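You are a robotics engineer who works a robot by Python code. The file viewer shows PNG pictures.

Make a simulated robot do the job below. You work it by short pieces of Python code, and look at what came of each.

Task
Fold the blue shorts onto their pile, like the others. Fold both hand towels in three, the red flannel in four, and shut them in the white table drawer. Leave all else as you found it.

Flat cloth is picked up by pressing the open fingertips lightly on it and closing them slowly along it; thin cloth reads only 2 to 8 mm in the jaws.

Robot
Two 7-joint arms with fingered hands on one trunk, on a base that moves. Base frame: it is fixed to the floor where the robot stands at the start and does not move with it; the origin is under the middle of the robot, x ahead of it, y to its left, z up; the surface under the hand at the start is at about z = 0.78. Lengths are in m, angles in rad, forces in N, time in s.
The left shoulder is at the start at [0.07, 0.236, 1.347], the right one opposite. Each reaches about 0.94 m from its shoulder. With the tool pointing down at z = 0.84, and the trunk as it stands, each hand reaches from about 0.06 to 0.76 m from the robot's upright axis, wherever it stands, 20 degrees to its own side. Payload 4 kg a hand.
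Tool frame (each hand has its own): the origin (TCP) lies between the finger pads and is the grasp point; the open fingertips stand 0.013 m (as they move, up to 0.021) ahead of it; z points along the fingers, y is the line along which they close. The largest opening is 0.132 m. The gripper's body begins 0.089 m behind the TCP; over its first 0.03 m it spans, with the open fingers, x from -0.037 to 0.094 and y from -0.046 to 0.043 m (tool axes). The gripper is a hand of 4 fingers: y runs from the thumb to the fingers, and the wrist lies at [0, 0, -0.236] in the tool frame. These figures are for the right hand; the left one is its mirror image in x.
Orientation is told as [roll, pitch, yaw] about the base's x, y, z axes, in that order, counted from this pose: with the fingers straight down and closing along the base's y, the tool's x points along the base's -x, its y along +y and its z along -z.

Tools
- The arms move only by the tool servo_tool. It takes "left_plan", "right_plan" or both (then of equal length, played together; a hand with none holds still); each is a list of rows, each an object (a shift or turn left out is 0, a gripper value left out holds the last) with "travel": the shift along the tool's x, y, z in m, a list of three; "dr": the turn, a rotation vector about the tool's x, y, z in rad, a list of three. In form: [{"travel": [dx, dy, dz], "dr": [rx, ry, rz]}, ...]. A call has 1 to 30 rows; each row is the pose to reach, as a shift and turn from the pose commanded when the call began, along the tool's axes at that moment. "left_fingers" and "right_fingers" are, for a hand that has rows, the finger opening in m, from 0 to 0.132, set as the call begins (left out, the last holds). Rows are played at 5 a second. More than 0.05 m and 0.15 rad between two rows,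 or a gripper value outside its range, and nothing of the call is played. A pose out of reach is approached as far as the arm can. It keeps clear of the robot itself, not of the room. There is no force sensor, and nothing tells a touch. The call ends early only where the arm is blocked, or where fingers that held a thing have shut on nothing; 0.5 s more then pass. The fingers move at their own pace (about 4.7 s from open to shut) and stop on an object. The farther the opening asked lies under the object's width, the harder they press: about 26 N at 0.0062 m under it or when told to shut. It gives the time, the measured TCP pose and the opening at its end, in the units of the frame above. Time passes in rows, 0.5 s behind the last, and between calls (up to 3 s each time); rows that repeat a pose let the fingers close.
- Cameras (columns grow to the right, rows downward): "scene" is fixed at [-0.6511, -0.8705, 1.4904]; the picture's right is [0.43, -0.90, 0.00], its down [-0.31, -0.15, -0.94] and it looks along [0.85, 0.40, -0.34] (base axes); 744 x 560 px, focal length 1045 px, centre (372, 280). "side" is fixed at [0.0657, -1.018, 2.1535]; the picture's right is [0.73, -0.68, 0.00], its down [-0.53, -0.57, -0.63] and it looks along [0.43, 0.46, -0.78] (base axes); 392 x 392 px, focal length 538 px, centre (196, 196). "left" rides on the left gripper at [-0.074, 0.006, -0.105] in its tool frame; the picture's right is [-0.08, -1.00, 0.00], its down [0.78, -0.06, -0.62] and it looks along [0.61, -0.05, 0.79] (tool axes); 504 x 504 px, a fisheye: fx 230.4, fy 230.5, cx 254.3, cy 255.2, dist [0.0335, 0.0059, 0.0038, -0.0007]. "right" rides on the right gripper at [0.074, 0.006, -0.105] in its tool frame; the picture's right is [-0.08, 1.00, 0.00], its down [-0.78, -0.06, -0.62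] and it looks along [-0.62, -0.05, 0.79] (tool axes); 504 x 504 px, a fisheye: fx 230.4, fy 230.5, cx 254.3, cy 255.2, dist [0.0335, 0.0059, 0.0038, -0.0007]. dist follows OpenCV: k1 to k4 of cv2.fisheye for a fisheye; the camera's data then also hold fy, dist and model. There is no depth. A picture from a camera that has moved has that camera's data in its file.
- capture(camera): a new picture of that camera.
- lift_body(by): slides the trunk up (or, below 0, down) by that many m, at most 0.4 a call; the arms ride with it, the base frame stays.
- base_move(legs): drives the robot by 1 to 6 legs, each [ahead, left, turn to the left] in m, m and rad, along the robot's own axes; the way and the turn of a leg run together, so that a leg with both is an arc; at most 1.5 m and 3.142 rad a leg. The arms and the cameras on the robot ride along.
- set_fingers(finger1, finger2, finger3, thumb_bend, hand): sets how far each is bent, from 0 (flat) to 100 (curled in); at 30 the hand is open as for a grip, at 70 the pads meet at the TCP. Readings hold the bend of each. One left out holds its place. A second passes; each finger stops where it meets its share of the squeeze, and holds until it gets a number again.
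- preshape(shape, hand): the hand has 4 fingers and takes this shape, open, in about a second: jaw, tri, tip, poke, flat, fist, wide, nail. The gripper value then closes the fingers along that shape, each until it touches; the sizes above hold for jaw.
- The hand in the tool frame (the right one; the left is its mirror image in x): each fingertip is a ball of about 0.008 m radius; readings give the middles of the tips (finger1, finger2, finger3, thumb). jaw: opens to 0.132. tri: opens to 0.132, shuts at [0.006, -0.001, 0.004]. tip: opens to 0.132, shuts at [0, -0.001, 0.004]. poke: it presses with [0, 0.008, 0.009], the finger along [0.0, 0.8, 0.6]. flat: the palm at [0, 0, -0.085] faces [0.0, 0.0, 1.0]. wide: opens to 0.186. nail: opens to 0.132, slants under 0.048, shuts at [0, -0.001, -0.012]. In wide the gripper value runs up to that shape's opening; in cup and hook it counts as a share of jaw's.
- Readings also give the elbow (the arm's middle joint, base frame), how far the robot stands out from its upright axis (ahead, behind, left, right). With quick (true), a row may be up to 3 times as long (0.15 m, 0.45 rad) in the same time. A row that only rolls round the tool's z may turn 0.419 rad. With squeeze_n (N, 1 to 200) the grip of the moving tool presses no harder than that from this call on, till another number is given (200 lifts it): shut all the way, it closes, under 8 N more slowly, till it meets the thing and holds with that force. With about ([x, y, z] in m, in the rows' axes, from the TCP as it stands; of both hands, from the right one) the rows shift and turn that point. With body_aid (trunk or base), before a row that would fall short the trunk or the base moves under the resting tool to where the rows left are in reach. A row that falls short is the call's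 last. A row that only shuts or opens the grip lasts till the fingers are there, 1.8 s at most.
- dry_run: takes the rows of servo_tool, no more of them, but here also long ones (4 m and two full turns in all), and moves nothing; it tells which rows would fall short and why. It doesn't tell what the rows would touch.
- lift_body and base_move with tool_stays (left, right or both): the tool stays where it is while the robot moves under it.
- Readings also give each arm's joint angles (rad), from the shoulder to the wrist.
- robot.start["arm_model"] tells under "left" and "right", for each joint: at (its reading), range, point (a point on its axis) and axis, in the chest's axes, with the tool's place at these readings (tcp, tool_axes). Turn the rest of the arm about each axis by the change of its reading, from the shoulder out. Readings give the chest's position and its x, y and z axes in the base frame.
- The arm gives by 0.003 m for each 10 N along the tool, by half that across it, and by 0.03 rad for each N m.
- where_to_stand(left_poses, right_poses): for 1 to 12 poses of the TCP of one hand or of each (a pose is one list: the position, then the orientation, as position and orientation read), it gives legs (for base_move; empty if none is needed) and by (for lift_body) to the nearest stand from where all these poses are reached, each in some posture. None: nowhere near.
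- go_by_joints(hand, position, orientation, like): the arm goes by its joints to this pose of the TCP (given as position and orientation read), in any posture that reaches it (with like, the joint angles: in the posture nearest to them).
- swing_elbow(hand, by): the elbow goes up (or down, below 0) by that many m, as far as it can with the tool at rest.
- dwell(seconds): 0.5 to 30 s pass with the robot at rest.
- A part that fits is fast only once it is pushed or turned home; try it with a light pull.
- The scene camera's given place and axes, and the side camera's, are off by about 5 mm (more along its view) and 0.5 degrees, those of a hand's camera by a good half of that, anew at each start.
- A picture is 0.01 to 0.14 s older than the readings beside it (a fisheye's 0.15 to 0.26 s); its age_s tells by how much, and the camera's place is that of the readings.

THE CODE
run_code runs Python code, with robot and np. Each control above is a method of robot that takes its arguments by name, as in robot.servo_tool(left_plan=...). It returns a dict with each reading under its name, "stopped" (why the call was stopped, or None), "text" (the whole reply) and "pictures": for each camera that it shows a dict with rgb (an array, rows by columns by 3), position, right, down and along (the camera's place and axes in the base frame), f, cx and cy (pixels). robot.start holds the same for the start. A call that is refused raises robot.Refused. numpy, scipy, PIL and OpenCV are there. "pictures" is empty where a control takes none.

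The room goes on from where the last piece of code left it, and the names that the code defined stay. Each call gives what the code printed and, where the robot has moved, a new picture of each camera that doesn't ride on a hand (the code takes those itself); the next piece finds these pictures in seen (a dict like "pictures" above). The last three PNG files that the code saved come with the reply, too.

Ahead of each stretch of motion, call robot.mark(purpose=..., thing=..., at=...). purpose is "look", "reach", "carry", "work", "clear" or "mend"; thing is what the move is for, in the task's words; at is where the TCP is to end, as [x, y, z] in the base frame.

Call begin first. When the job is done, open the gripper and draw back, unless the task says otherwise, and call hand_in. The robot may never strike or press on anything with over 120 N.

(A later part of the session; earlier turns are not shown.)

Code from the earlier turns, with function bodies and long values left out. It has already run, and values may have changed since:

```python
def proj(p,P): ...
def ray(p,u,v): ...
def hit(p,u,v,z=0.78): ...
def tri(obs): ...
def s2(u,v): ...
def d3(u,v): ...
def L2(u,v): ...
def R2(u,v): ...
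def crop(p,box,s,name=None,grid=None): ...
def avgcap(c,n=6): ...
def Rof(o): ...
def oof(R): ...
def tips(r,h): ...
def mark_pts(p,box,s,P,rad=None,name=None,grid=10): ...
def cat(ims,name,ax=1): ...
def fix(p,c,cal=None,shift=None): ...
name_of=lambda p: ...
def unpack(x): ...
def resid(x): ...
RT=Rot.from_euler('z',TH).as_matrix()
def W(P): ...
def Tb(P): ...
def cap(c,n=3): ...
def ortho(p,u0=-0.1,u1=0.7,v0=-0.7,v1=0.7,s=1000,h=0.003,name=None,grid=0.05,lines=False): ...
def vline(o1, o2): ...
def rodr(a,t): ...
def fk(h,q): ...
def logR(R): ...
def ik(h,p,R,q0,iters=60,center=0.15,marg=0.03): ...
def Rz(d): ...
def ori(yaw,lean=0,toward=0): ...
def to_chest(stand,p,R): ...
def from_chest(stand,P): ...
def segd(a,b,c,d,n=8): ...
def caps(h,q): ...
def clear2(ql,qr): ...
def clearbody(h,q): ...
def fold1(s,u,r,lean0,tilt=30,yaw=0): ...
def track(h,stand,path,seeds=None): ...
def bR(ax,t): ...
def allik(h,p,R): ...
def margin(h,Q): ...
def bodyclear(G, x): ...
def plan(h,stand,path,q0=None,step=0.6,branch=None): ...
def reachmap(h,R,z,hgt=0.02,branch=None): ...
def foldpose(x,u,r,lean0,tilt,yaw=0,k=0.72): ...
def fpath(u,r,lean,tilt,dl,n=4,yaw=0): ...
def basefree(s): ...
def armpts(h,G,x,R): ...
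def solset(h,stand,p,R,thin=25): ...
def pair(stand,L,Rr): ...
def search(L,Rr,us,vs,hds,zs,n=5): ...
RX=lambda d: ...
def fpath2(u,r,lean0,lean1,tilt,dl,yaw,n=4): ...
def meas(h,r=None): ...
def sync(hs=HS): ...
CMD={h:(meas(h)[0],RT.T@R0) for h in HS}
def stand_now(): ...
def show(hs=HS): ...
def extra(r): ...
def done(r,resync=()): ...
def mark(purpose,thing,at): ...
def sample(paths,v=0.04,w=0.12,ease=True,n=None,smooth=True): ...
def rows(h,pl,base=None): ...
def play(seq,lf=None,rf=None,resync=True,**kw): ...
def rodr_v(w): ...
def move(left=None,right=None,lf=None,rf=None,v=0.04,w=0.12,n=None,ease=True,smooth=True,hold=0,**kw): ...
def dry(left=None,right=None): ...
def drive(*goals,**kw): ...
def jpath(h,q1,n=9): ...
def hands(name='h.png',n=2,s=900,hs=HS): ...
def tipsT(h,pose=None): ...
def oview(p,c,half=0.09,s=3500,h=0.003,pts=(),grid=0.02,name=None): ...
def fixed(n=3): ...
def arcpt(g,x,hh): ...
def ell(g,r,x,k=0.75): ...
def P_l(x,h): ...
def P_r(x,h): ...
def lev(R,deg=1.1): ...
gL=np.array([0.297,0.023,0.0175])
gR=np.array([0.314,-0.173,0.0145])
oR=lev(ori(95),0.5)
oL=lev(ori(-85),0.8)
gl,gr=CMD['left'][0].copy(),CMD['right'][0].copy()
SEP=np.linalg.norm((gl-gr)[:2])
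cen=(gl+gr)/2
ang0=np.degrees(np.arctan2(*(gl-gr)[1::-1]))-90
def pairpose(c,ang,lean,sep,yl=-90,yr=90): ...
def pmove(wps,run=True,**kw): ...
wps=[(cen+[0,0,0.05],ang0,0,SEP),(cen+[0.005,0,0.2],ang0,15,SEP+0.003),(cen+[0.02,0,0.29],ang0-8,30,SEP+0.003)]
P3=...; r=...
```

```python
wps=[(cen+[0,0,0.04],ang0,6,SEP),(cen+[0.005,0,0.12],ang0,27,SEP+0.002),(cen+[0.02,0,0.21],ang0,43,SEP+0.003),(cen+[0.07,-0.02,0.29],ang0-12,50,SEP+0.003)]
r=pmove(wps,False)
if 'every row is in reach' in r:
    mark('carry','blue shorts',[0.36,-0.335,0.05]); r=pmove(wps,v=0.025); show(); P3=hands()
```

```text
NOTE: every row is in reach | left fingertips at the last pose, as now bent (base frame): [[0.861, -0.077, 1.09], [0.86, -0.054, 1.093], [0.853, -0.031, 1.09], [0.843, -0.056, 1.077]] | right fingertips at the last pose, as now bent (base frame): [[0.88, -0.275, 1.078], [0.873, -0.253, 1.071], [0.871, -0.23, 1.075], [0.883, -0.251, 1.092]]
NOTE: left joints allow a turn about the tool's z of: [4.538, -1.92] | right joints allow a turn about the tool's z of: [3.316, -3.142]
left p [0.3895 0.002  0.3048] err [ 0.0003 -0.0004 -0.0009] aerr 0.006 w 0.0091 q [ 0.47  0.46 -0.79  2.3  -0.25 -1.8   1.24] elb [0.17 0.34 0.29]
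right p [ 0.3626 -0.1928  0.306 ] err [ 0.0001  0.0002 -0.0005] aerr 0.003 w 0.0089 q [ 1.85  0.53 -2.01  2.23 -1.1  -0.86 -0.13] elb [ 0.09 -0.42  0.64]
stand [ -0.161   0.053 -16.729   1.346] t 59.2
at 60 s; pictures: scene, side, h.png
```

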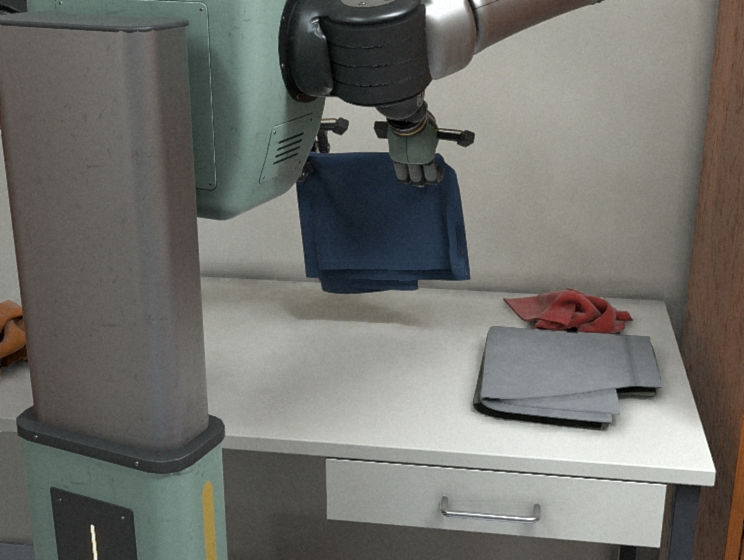

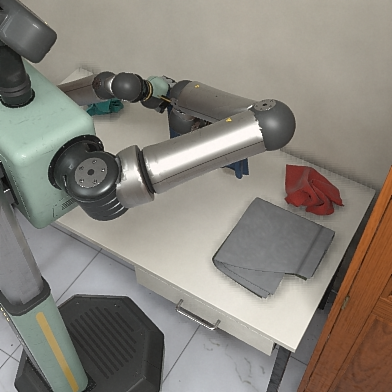

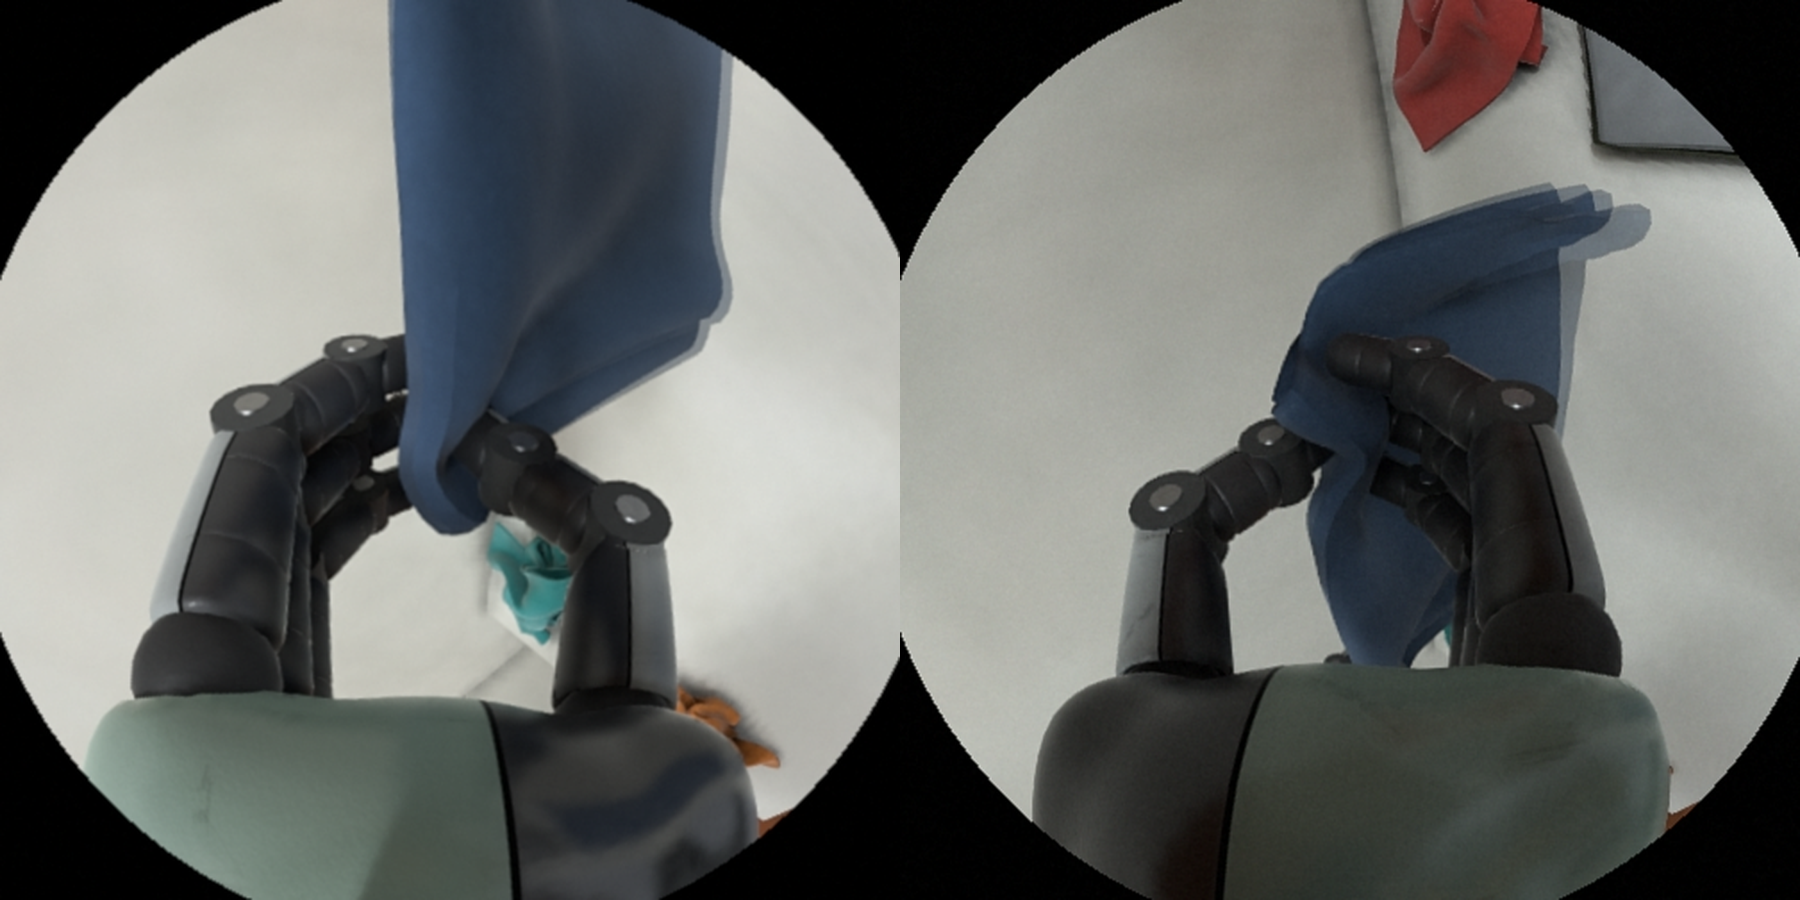

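```python
r=drive((-0.14,0.09,-62)); show()
wps=[([0.22,-0.50,0.31],-75,45,SEP+0.003),([0.257,-0.585,0.285],-90,42,SEP+0.003),([0.257,-0.57,0.25],-90,42,SEP+0.003),([0.257,-0.45,0.15],-90,45,SEP+0.003),([0.257,-0.335,0.055],-90,45,SEP+0.003)]
pmove(wps,False);
```

```text
left p [ 0.2124 -0.3345  0.3049] err [0. 0. 0.] aerr 0.0 w 0.0091 q [ 0.47  0.46 -0.79  2.3  -0.25 -1.8   1.24] elb [0.3  0.06 0.29]
right p [ 0.0554 -0.4538  0.3061] err [0. 0. 0.] aerr 0.0 w 0.0084 q [ 1.85  0.53 -2.01  2.23 -1.1  -0.86 -0.13] elb [-0.3  -0.42  0.64]
stand [ -0.138   0.093 -61.764   1.346] t 64.3
NOTE: right hand would fall short: row 5 (row 5: the arm would meet the robot's body; short by 0.022 m and 0.0 rad; another posture of the arm reaches the last pose; with body_aid the robot looks for a place from which the rows are in reach) | left fingertips at the last pose, as now bent (base frame): [[0.893, -0.403, 0.838], [0.917, -0.401, 0.84], [0.937, -0.389, 0.838], [0.911, -0.383, 0.83]] | right fingertips at the last pose, as now bent (base frame): [[0.701, -0.45, 0.831], [0.721, -0.438, 0.821], [0.744, -0.435, 0.826], [0.725, -0.451, 0.84]]
at 65 s; pictures: scene, side
```

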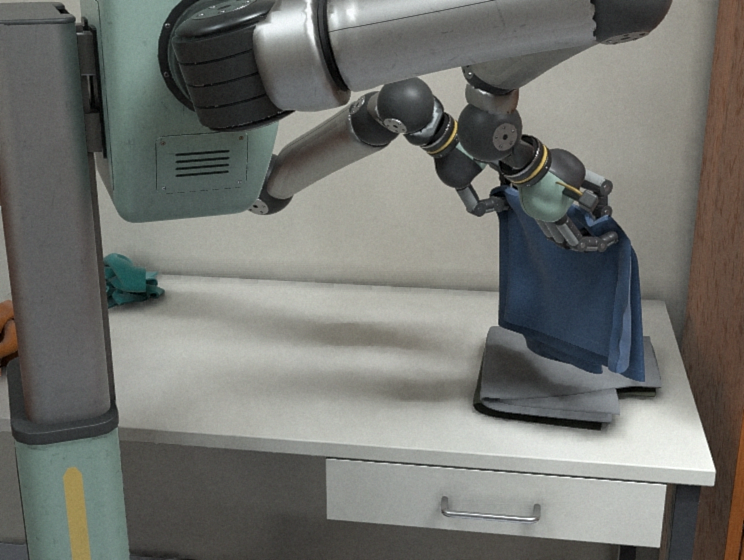

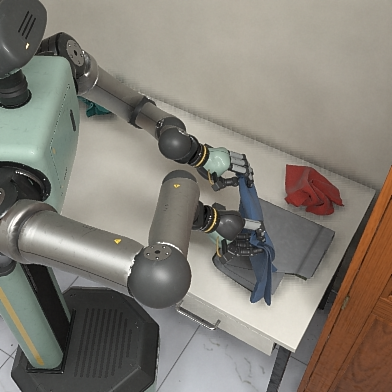

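```python
F=fixed(2)
cat([crop(F['scene'],(460,160,680,400),4,None,20),crop(F['side'],(200,150,310,320),6,None,10)],'a.png')
for ln in (38,32):
    wps=[([0.22,-0.50,0.31],-75,45,SEP+0.003),([0.255,-0.585,0.285],-90,42,SEP+0.003),([0.255,-0.57,0.25],-90,42,SEP+0.003),([0.255,-0.45,0.15],-90,40,SEP+0.003),([0.255,-0.335,0.055],-90,ln,SEP+0.003),([0.255,-0.30,0.055],-90,ln-10,SEP+0.003)]
    pmove(wps,False)
```

```text
NOTE: every row is in reach | left fingertips at the last pose, as now bent (base frame): [[0.881, -0.371, 0.835], [0.905, -0.369, 0.836], [0.925, -0.356, 0.836], [0.899, -0.349, 0.831]] | right fingertips at the last pose, as now bent (base frame): [[0.688, -0.416, 0.832], [0.708, -0.401, 0.824], [0.731, -0.399, 0.828], [0.713, -0.419, 0.838]]
NOTE: every row is in reach | left fingertips at the last pose, as now bent (base frame): [[0.881, -0.37, 0.835], [0.905, -0.369, 0.835], [0.925, -0.356, 0.835], [0.899, -0.348, 0.832]] | right fingertips at the last pose, as now bent (base frame): [[0.688, -0.415, 0.832], [0.708, -0.4, 0.825], [0.731, -0.399, 0.828], [0.713, -0.419, 0.837]]
at 66 s; pictures: scene, side, a.png
```

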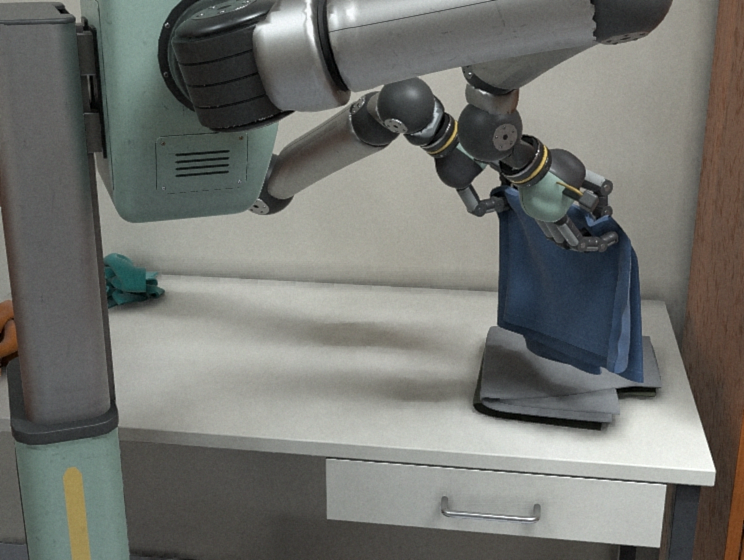

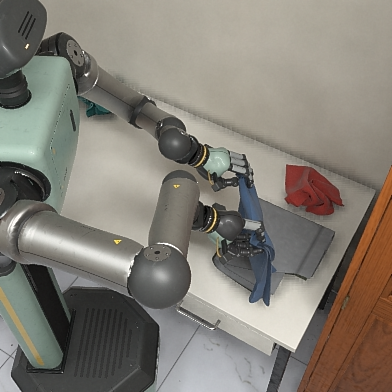

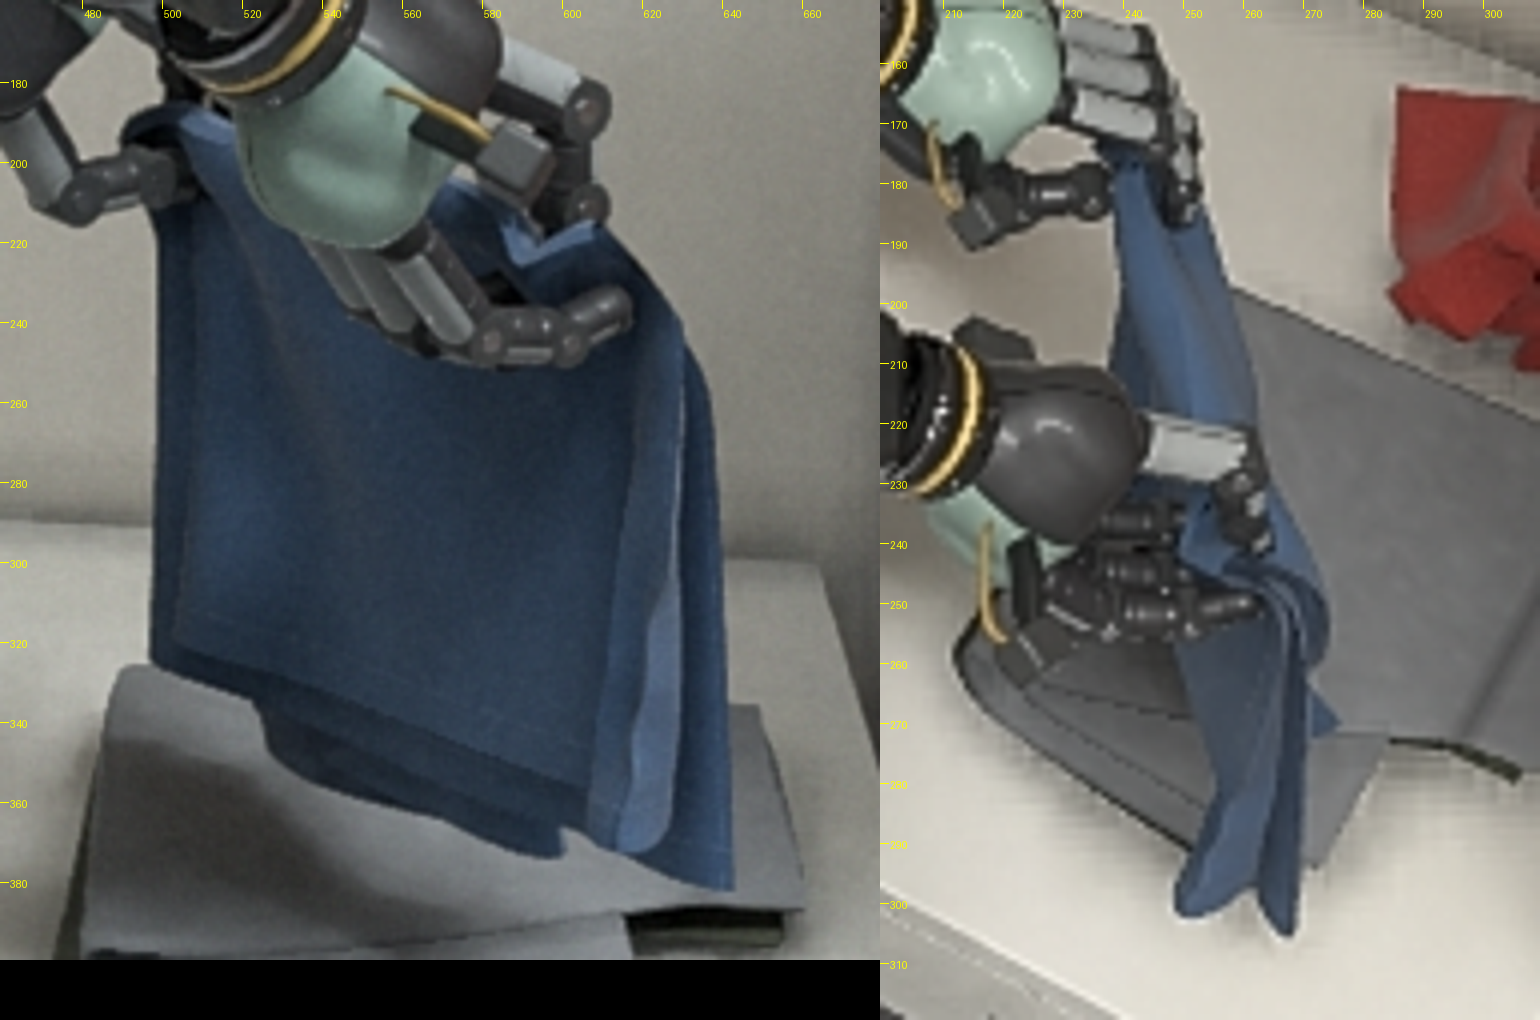

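```python
def onplane(p,u,v,P0_,n):
    d=RT.T@ray(p,u,v); o=Tb(p['position']); return o+d*((P0_-o)@n)/(d@n)
a,b=meas('left')[0],meas('right')[0]; n=np.cross(a-b,[0,0,1]); n/=np.linalg.norm(n)
for nm,uv,off in (('hem in',(497,324),0.0),('hem out',(642,381),0.01),('waist out',(599,373),0.02),('waist in',(528,347),0.02)): print(nm,onplane(F['scene'],*uv,a+n*off,n))
print(Tb(tri([(F['scene'],642,381),(F['side'],267.5,305)])[0]),n)
mark('carry','blue shorts',[0.354,-0.335,0.05])
wps=[([0.22,-0.50,0.305],-75,45,SEP+0.003),([0.255,-0.585,0.285],-90,42,SEP+0.003)]
r=pmove(wps,v=0.025,w=0.08); show(); P3=hands()
```

```text
hem in [ 0.2303 -0.321   0.0977]
hem out [-0.0101 -0.5161  0.1275]
waist out [ 0.0703 -0.4676  0.0985]
waist in [ 0.1988 -0.37    0.0759]
[ 0.0158 -0.5195  0.1156] [ 0.6049 -0.7963  0.    ]
NOTE: left joints allow a turn about the tool's z of: [5.236, -1.396] | right joints allow a turn about the tool's z of: [2.967, -3.316]
left p [ 0.355  -0.5847  0.2845] err [ 0.0002  0.0001 -0.0001] aerr 0.003 w 0.0089 q [ 0.85 -0.15  0.21  1.12 -0.51 -1.28 -0.07] elb [ 0.19 -0.13  0.36]
right p [ 0.1568 -0.5841  0.2843] err [ 0.0003  0.0003 -0.0002] aerr 0.003 w 0.0079 q [ 1.78 -0.06 -2.06  1.14 -1.29 -0.34  0.14] elb [-0.11 -0.36  0.62]
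stand [ -0.138   0.092 -61.878   1.345] t 69.3
at 70 s; pictures: scene, side, h.png
```

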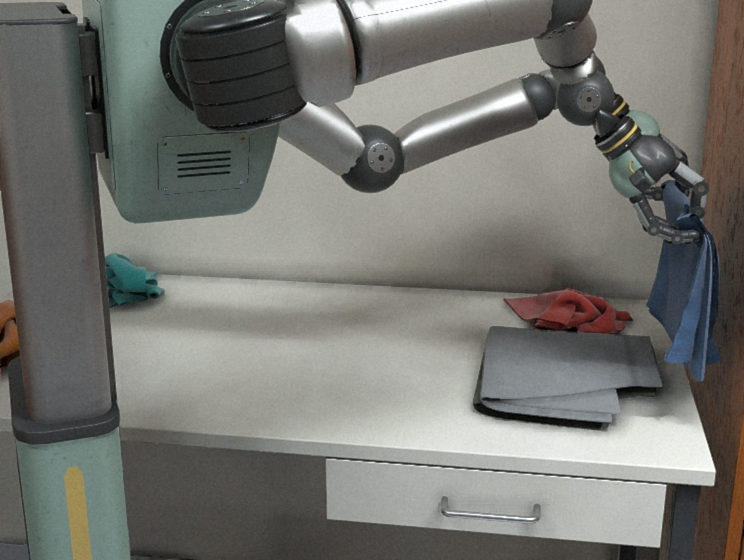

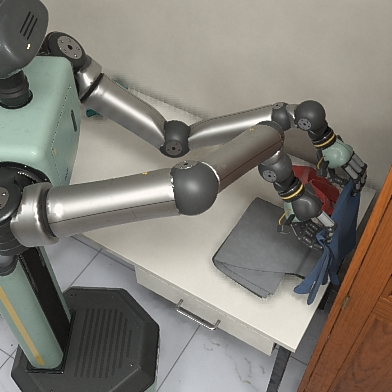

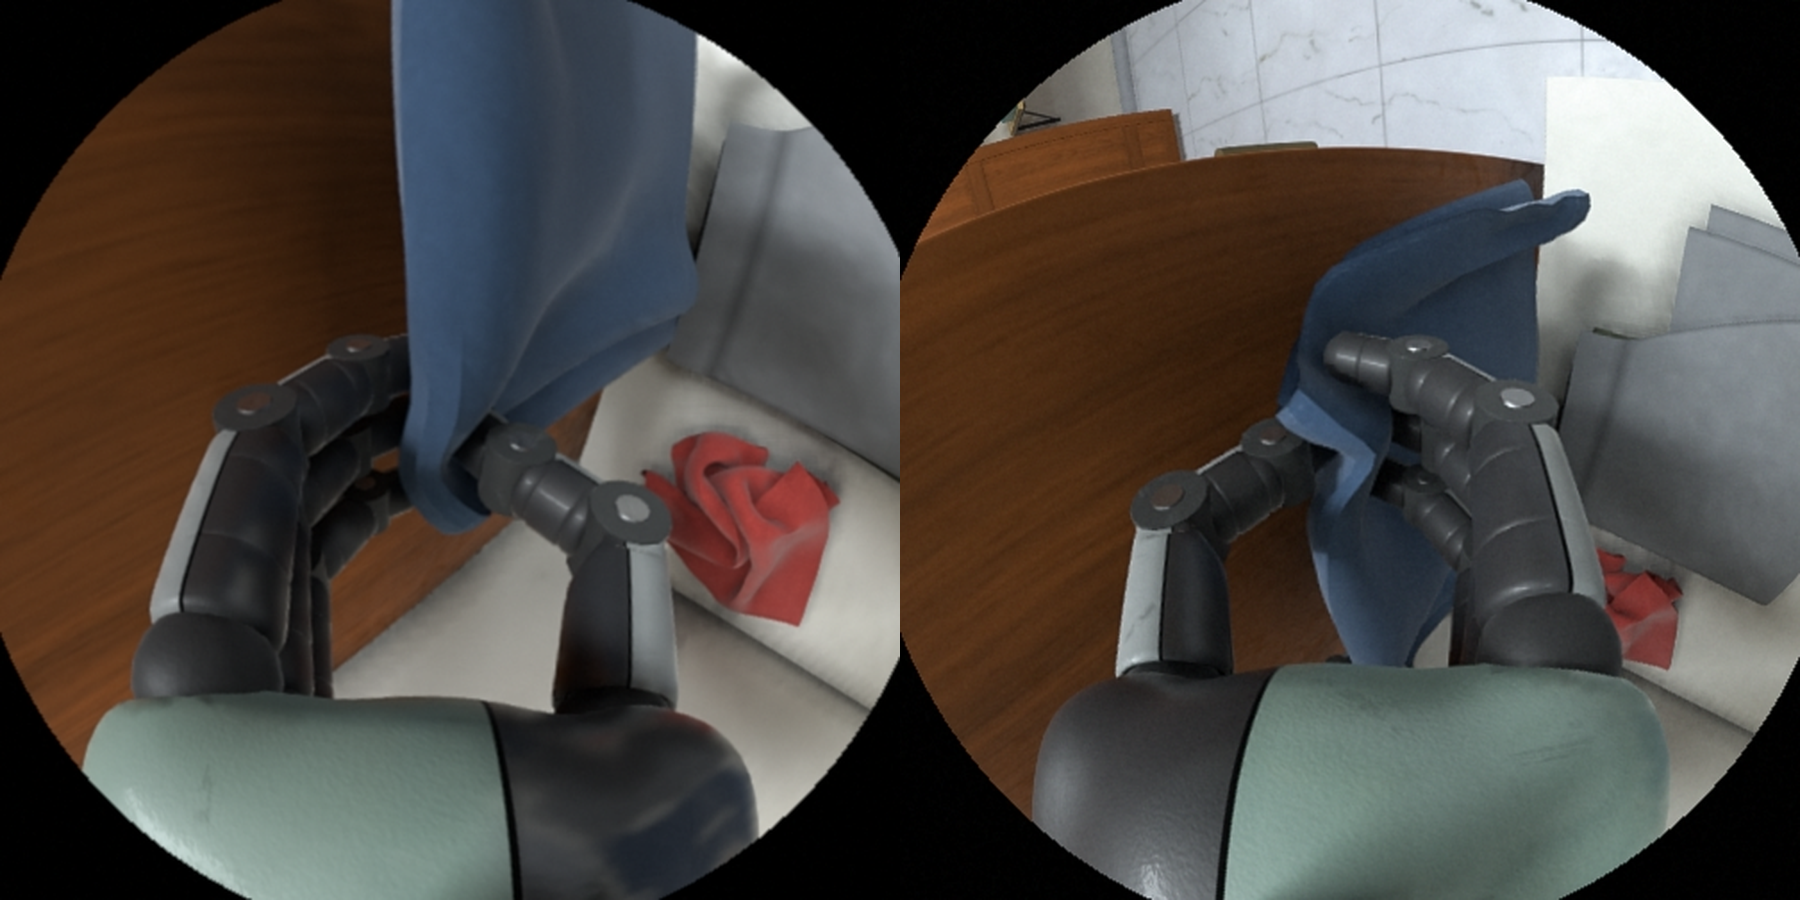

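```python
S_=SEP+0.003
wps=[([0.255,-0.58,0.24],-90,42,S_),([0.255,-0.54,0.207],-90,42,S_),([0.255,-0.46,0.15],-90,40,S_)]
r=pmove(wps,v=0.016); show(); P3=hands()
```

```text
NOTE: left joints allow a turn about the tool's z of: [5.061, -0.175] | right joints allow a turn about the tool's z of: [2.618, -3.665]
left p [ 0.3536 -0.46    0.1499] err [-0.0002  0.     -0.    ] aerr 0.006 w 0.0089 q [ 0.45 -0.16  0.35  1.44 -0.7  -1.24 -0.09] elb [ 0.14 -0.03  0.27]
right p [ 0.1555 -0.4597  0.1505] err [-0.0001  0.0001  0.0001] aerr 0.002 w 0.0079 q [ 1.55 -0.19 -2.11  1.25 -1.34 -0.5   0.46] elb [-0.07 -0.33  0.54]
stand [ -0.138   0.092 -61.878   1.345] t 75.0
at 75 s; pictures: scene, side, h.png
```

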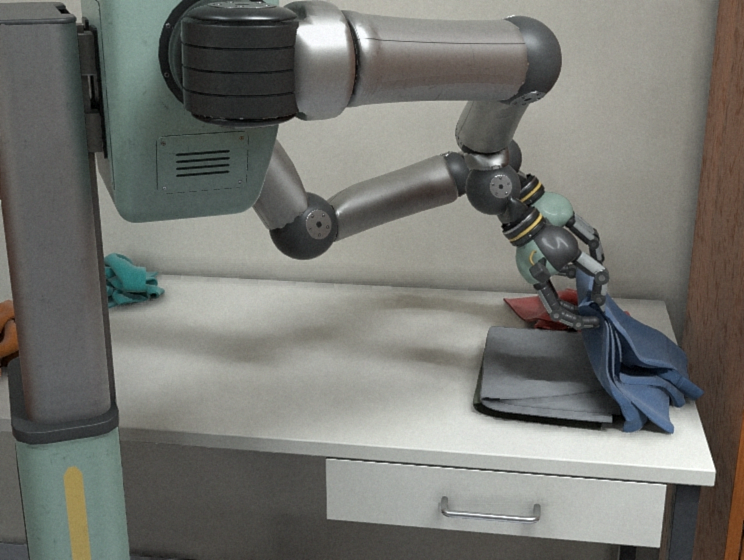

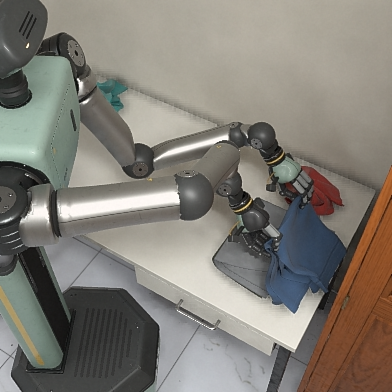

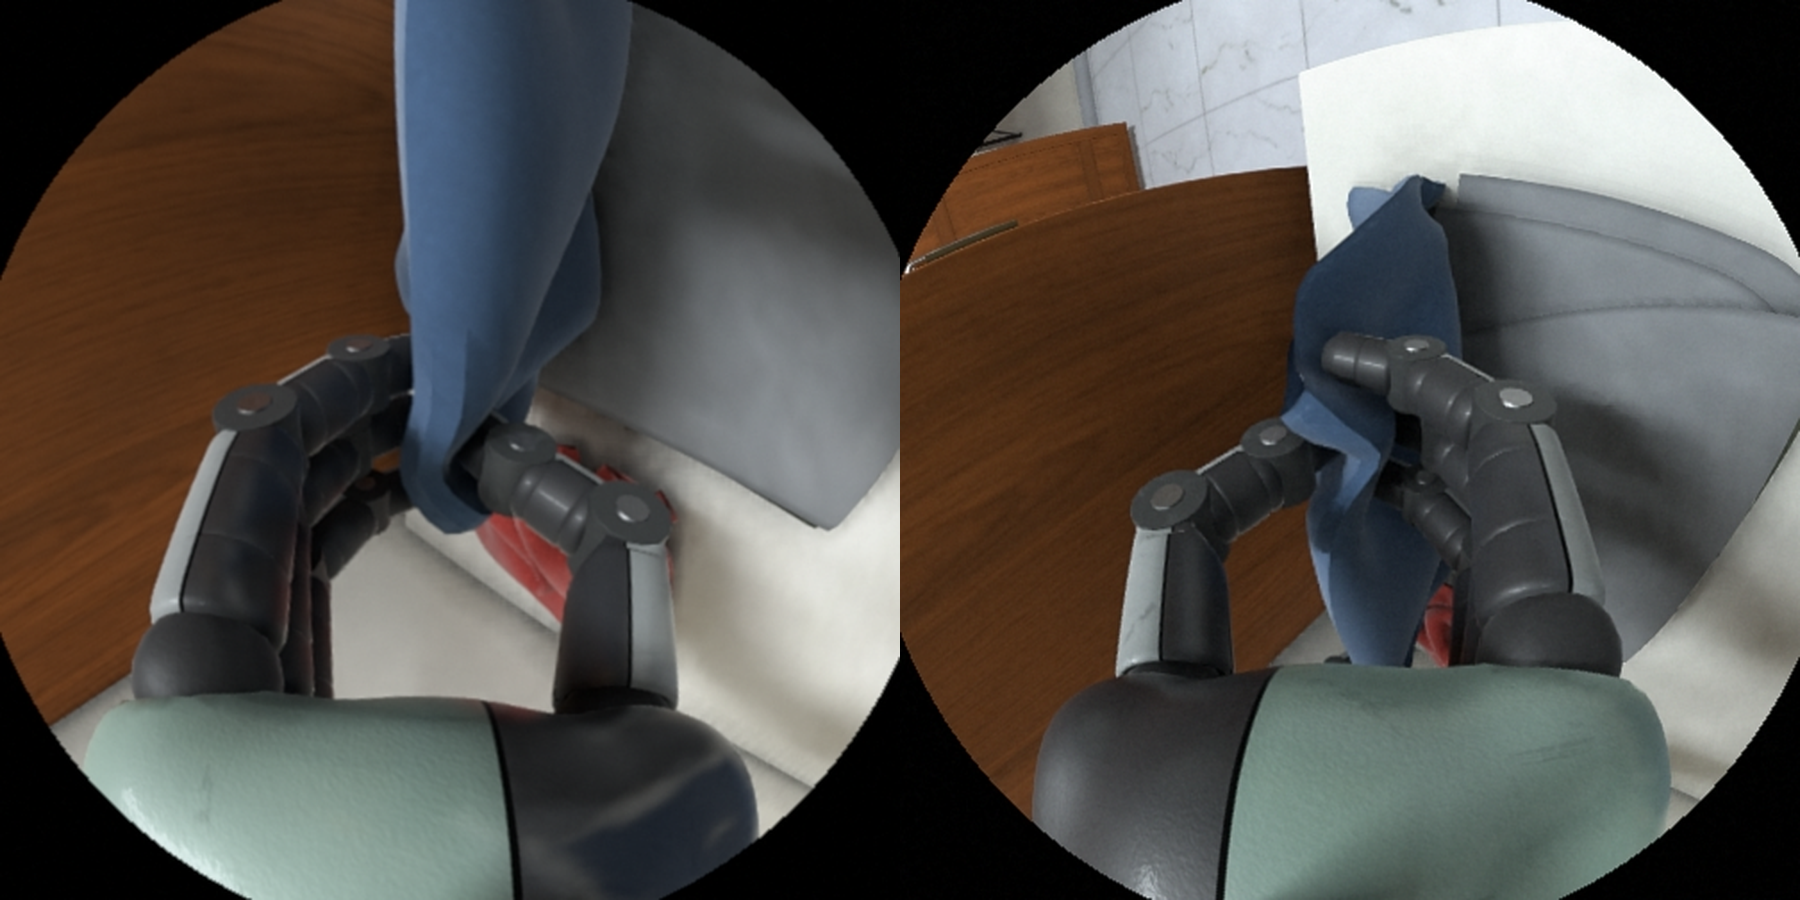

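```python
wps=[([0.255,-0.385,0.10],-90,39,S_),([0.255,-0.33,0.06],-90,38,S_)]
r=pmove(wps,v=0.016); show(); P3=hands(); F=fixed(2)
cat([crop(F['scene'],(440,270,700,450),4,None,20),crop(F['side'],(190,160,360,320),4,None,20)],'a.png')
```

```text
NOTE: left joints allow a turn about the tool's z of: [4.189, 0.0] | right joints allow a turn about the tool's z of: [2.269, -3.665]
left p [ 0.3541 -0.3299  0.0601] err [-0.  0.  0.] aerr 0.003 w 0.0077 q [ 0.18 -0.15  0.52  1.6  -0.96 -1.14 -0.05] elb [0.11 0.05 0.23]
right p [ 0.1563 -0.3309  0.0599] err [ 0.0001 -0.0003 -0.    ] aerr 0.006 w 0.0079 q [ 1.31 -0.39 -2.18  1.17 -1.41 -0.59  0.67] elb [-0.04 -0.27  0.47]
stand [ -0.138   0.092 -61.878   1.345] t 78.2
at 79 s; pictures: scene, side, h.png, a.png
```

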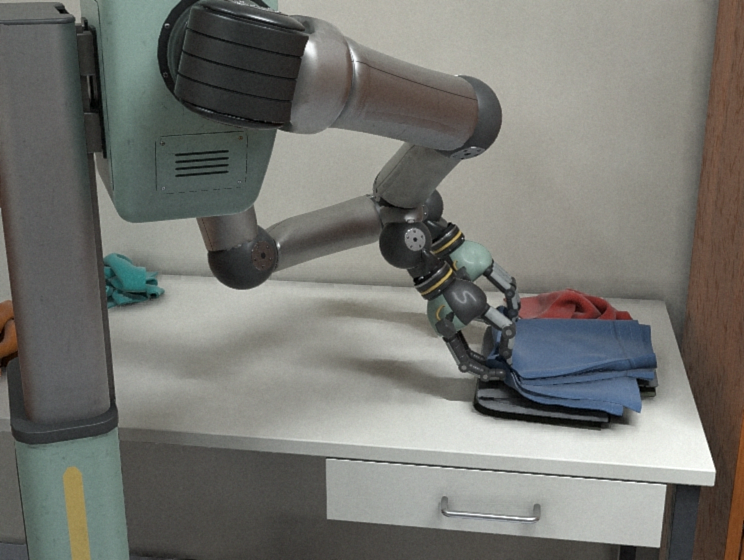

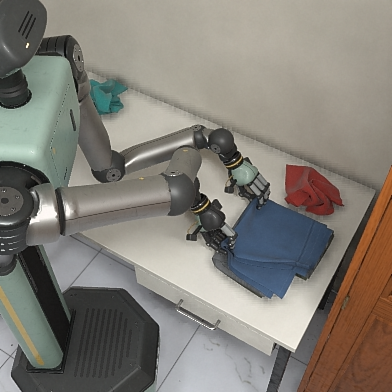

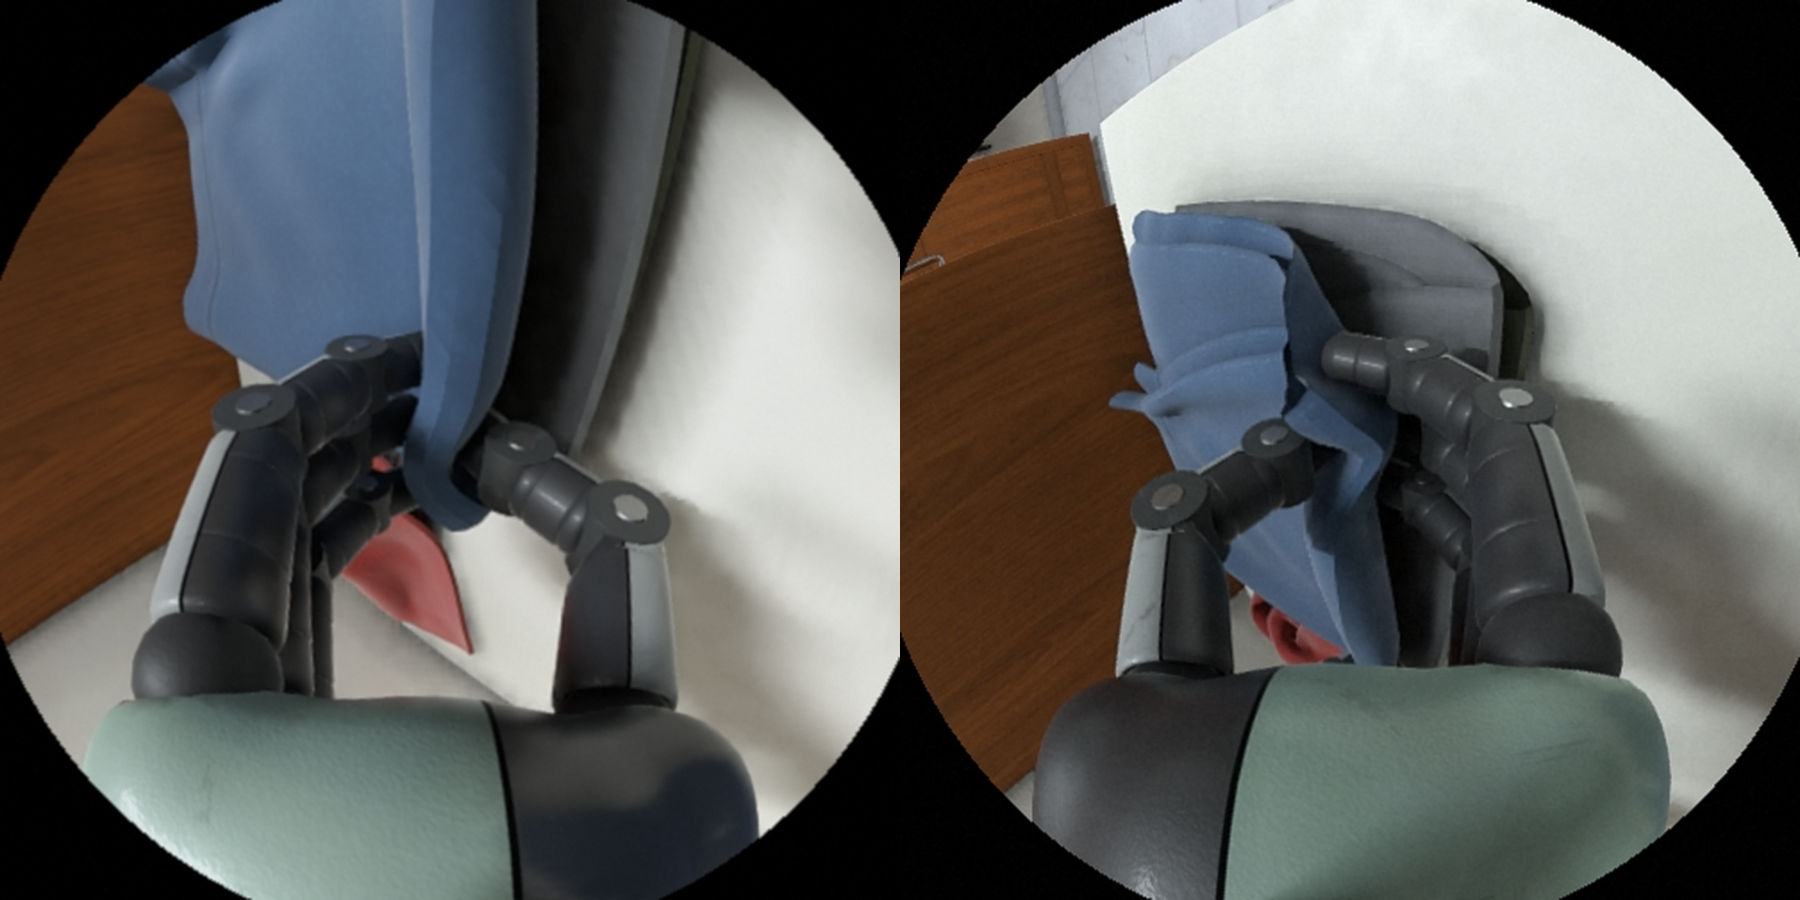

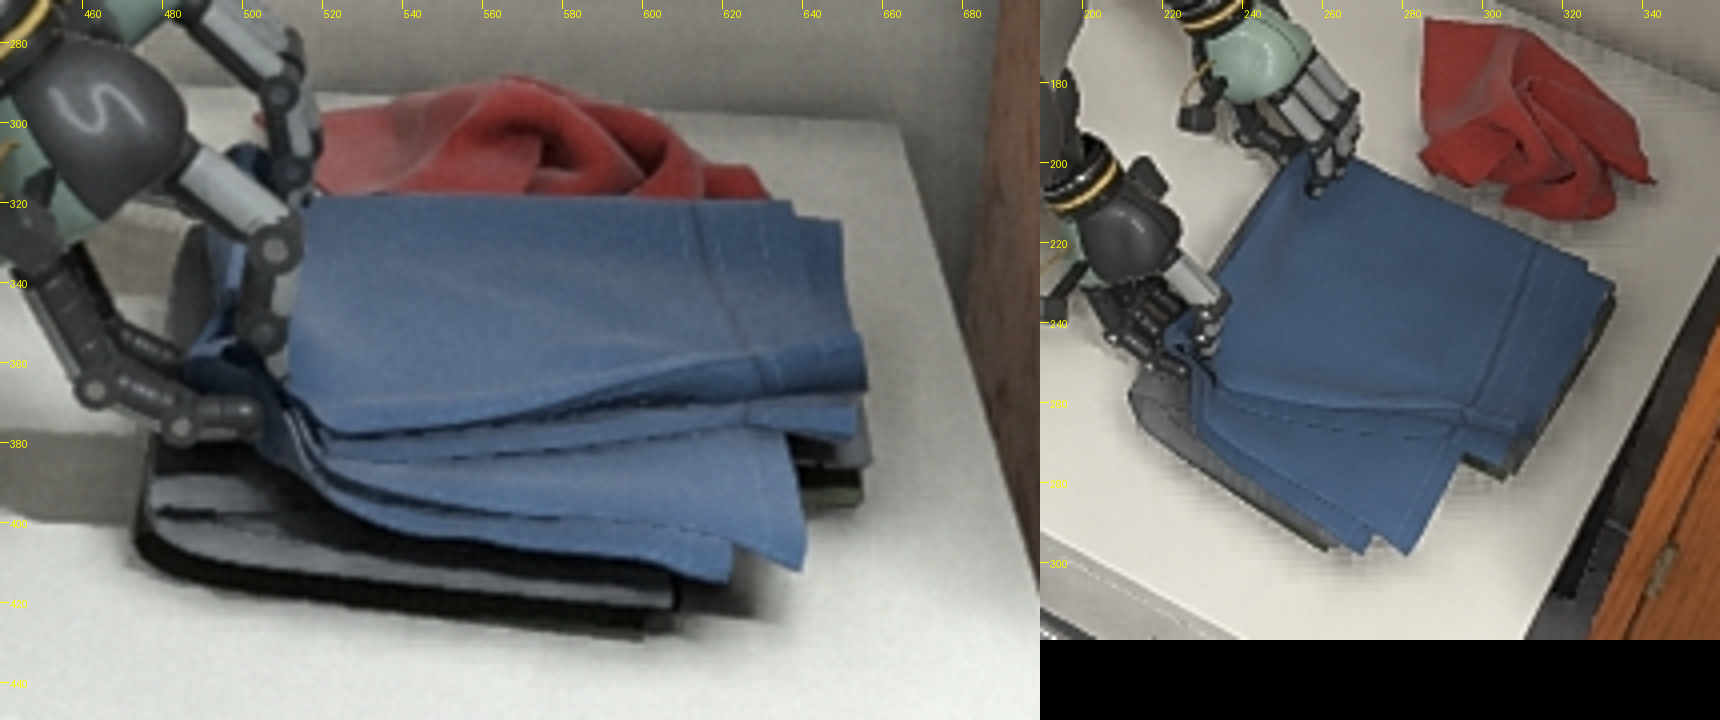

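```python
w1=[([0.255,-0.327,0.058],-90,37,S_)]
w2=[([0.255,-0.30,0.066],-90,30,S_),([0.255,-0.275,0.095],-90,22,S_),([0.255,-0.265,0.15],-86,22,S_)]
r=pmove(w1+w2,False)
if 'every row is in reach' in r:
    mark('clear','blue shorts',[0.354,-0.265,0.15])
    r=pmove(w1,n=2,hold=2,lf=0.04,rf=0.04); r=pmove(w2,v=0.018); show(); P3=hands(); F=fixed(2)
    cat([crop(F['scene'],(440,270,700,450),4,None,20),crop(F['side'],(190,160,360,320),4,None,20)],'a.png')
```

```text
NOTE: every row is in reach | left fingertips at the last pose, as now bent (base frame): [[0.87, -0.331, 0.929], [0.894, -0.33, 0.93], [0.913, -0.314, 0.93], [0.886, -0.309, 0.927]] | right fingertips at the last pose, as now bent (base frame): [[0.68, -0.392, 0.927], [0.699, -0.375, 0.919], [0.722, -0.372, 0.924], [0.705, -0.392, 0.933]]
NOTE: left joints allow a turn about the tool's z of: [4.189, 0.0] | right joints allow a turn about the tool's z of: [2.269, -3.665]
NOTE: left joints allow a turn about the tool's z of: [4.887, -1.222] | right joints allow a turn about the tool's z of: [2.269, -3.84]
left p [ 0.3542 -0.2577  0.1489] err [ 0.0001  0.0001 -0.0003] aerr 0.002 w 0.0408 q [ 0.78  1.01 -0.95  1.9  -1.21 -0.49  1.74] elb [0.42 0.13 0.43]
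right p [ 0.1565 -0.2713  0.1503] err [0.0001 0.0002 0.0001] aerr 0.002 w 0.041 q [ 1.66 -0.3  -2.05  1.57 -1.32 -0.21  0.74] elb [-0.05 -0.31  0.58]
stand [ -0.138   0.092 -61.878   1.347] t 84.6
at 85 s; pictures: scene, side, h.png, a.png
```

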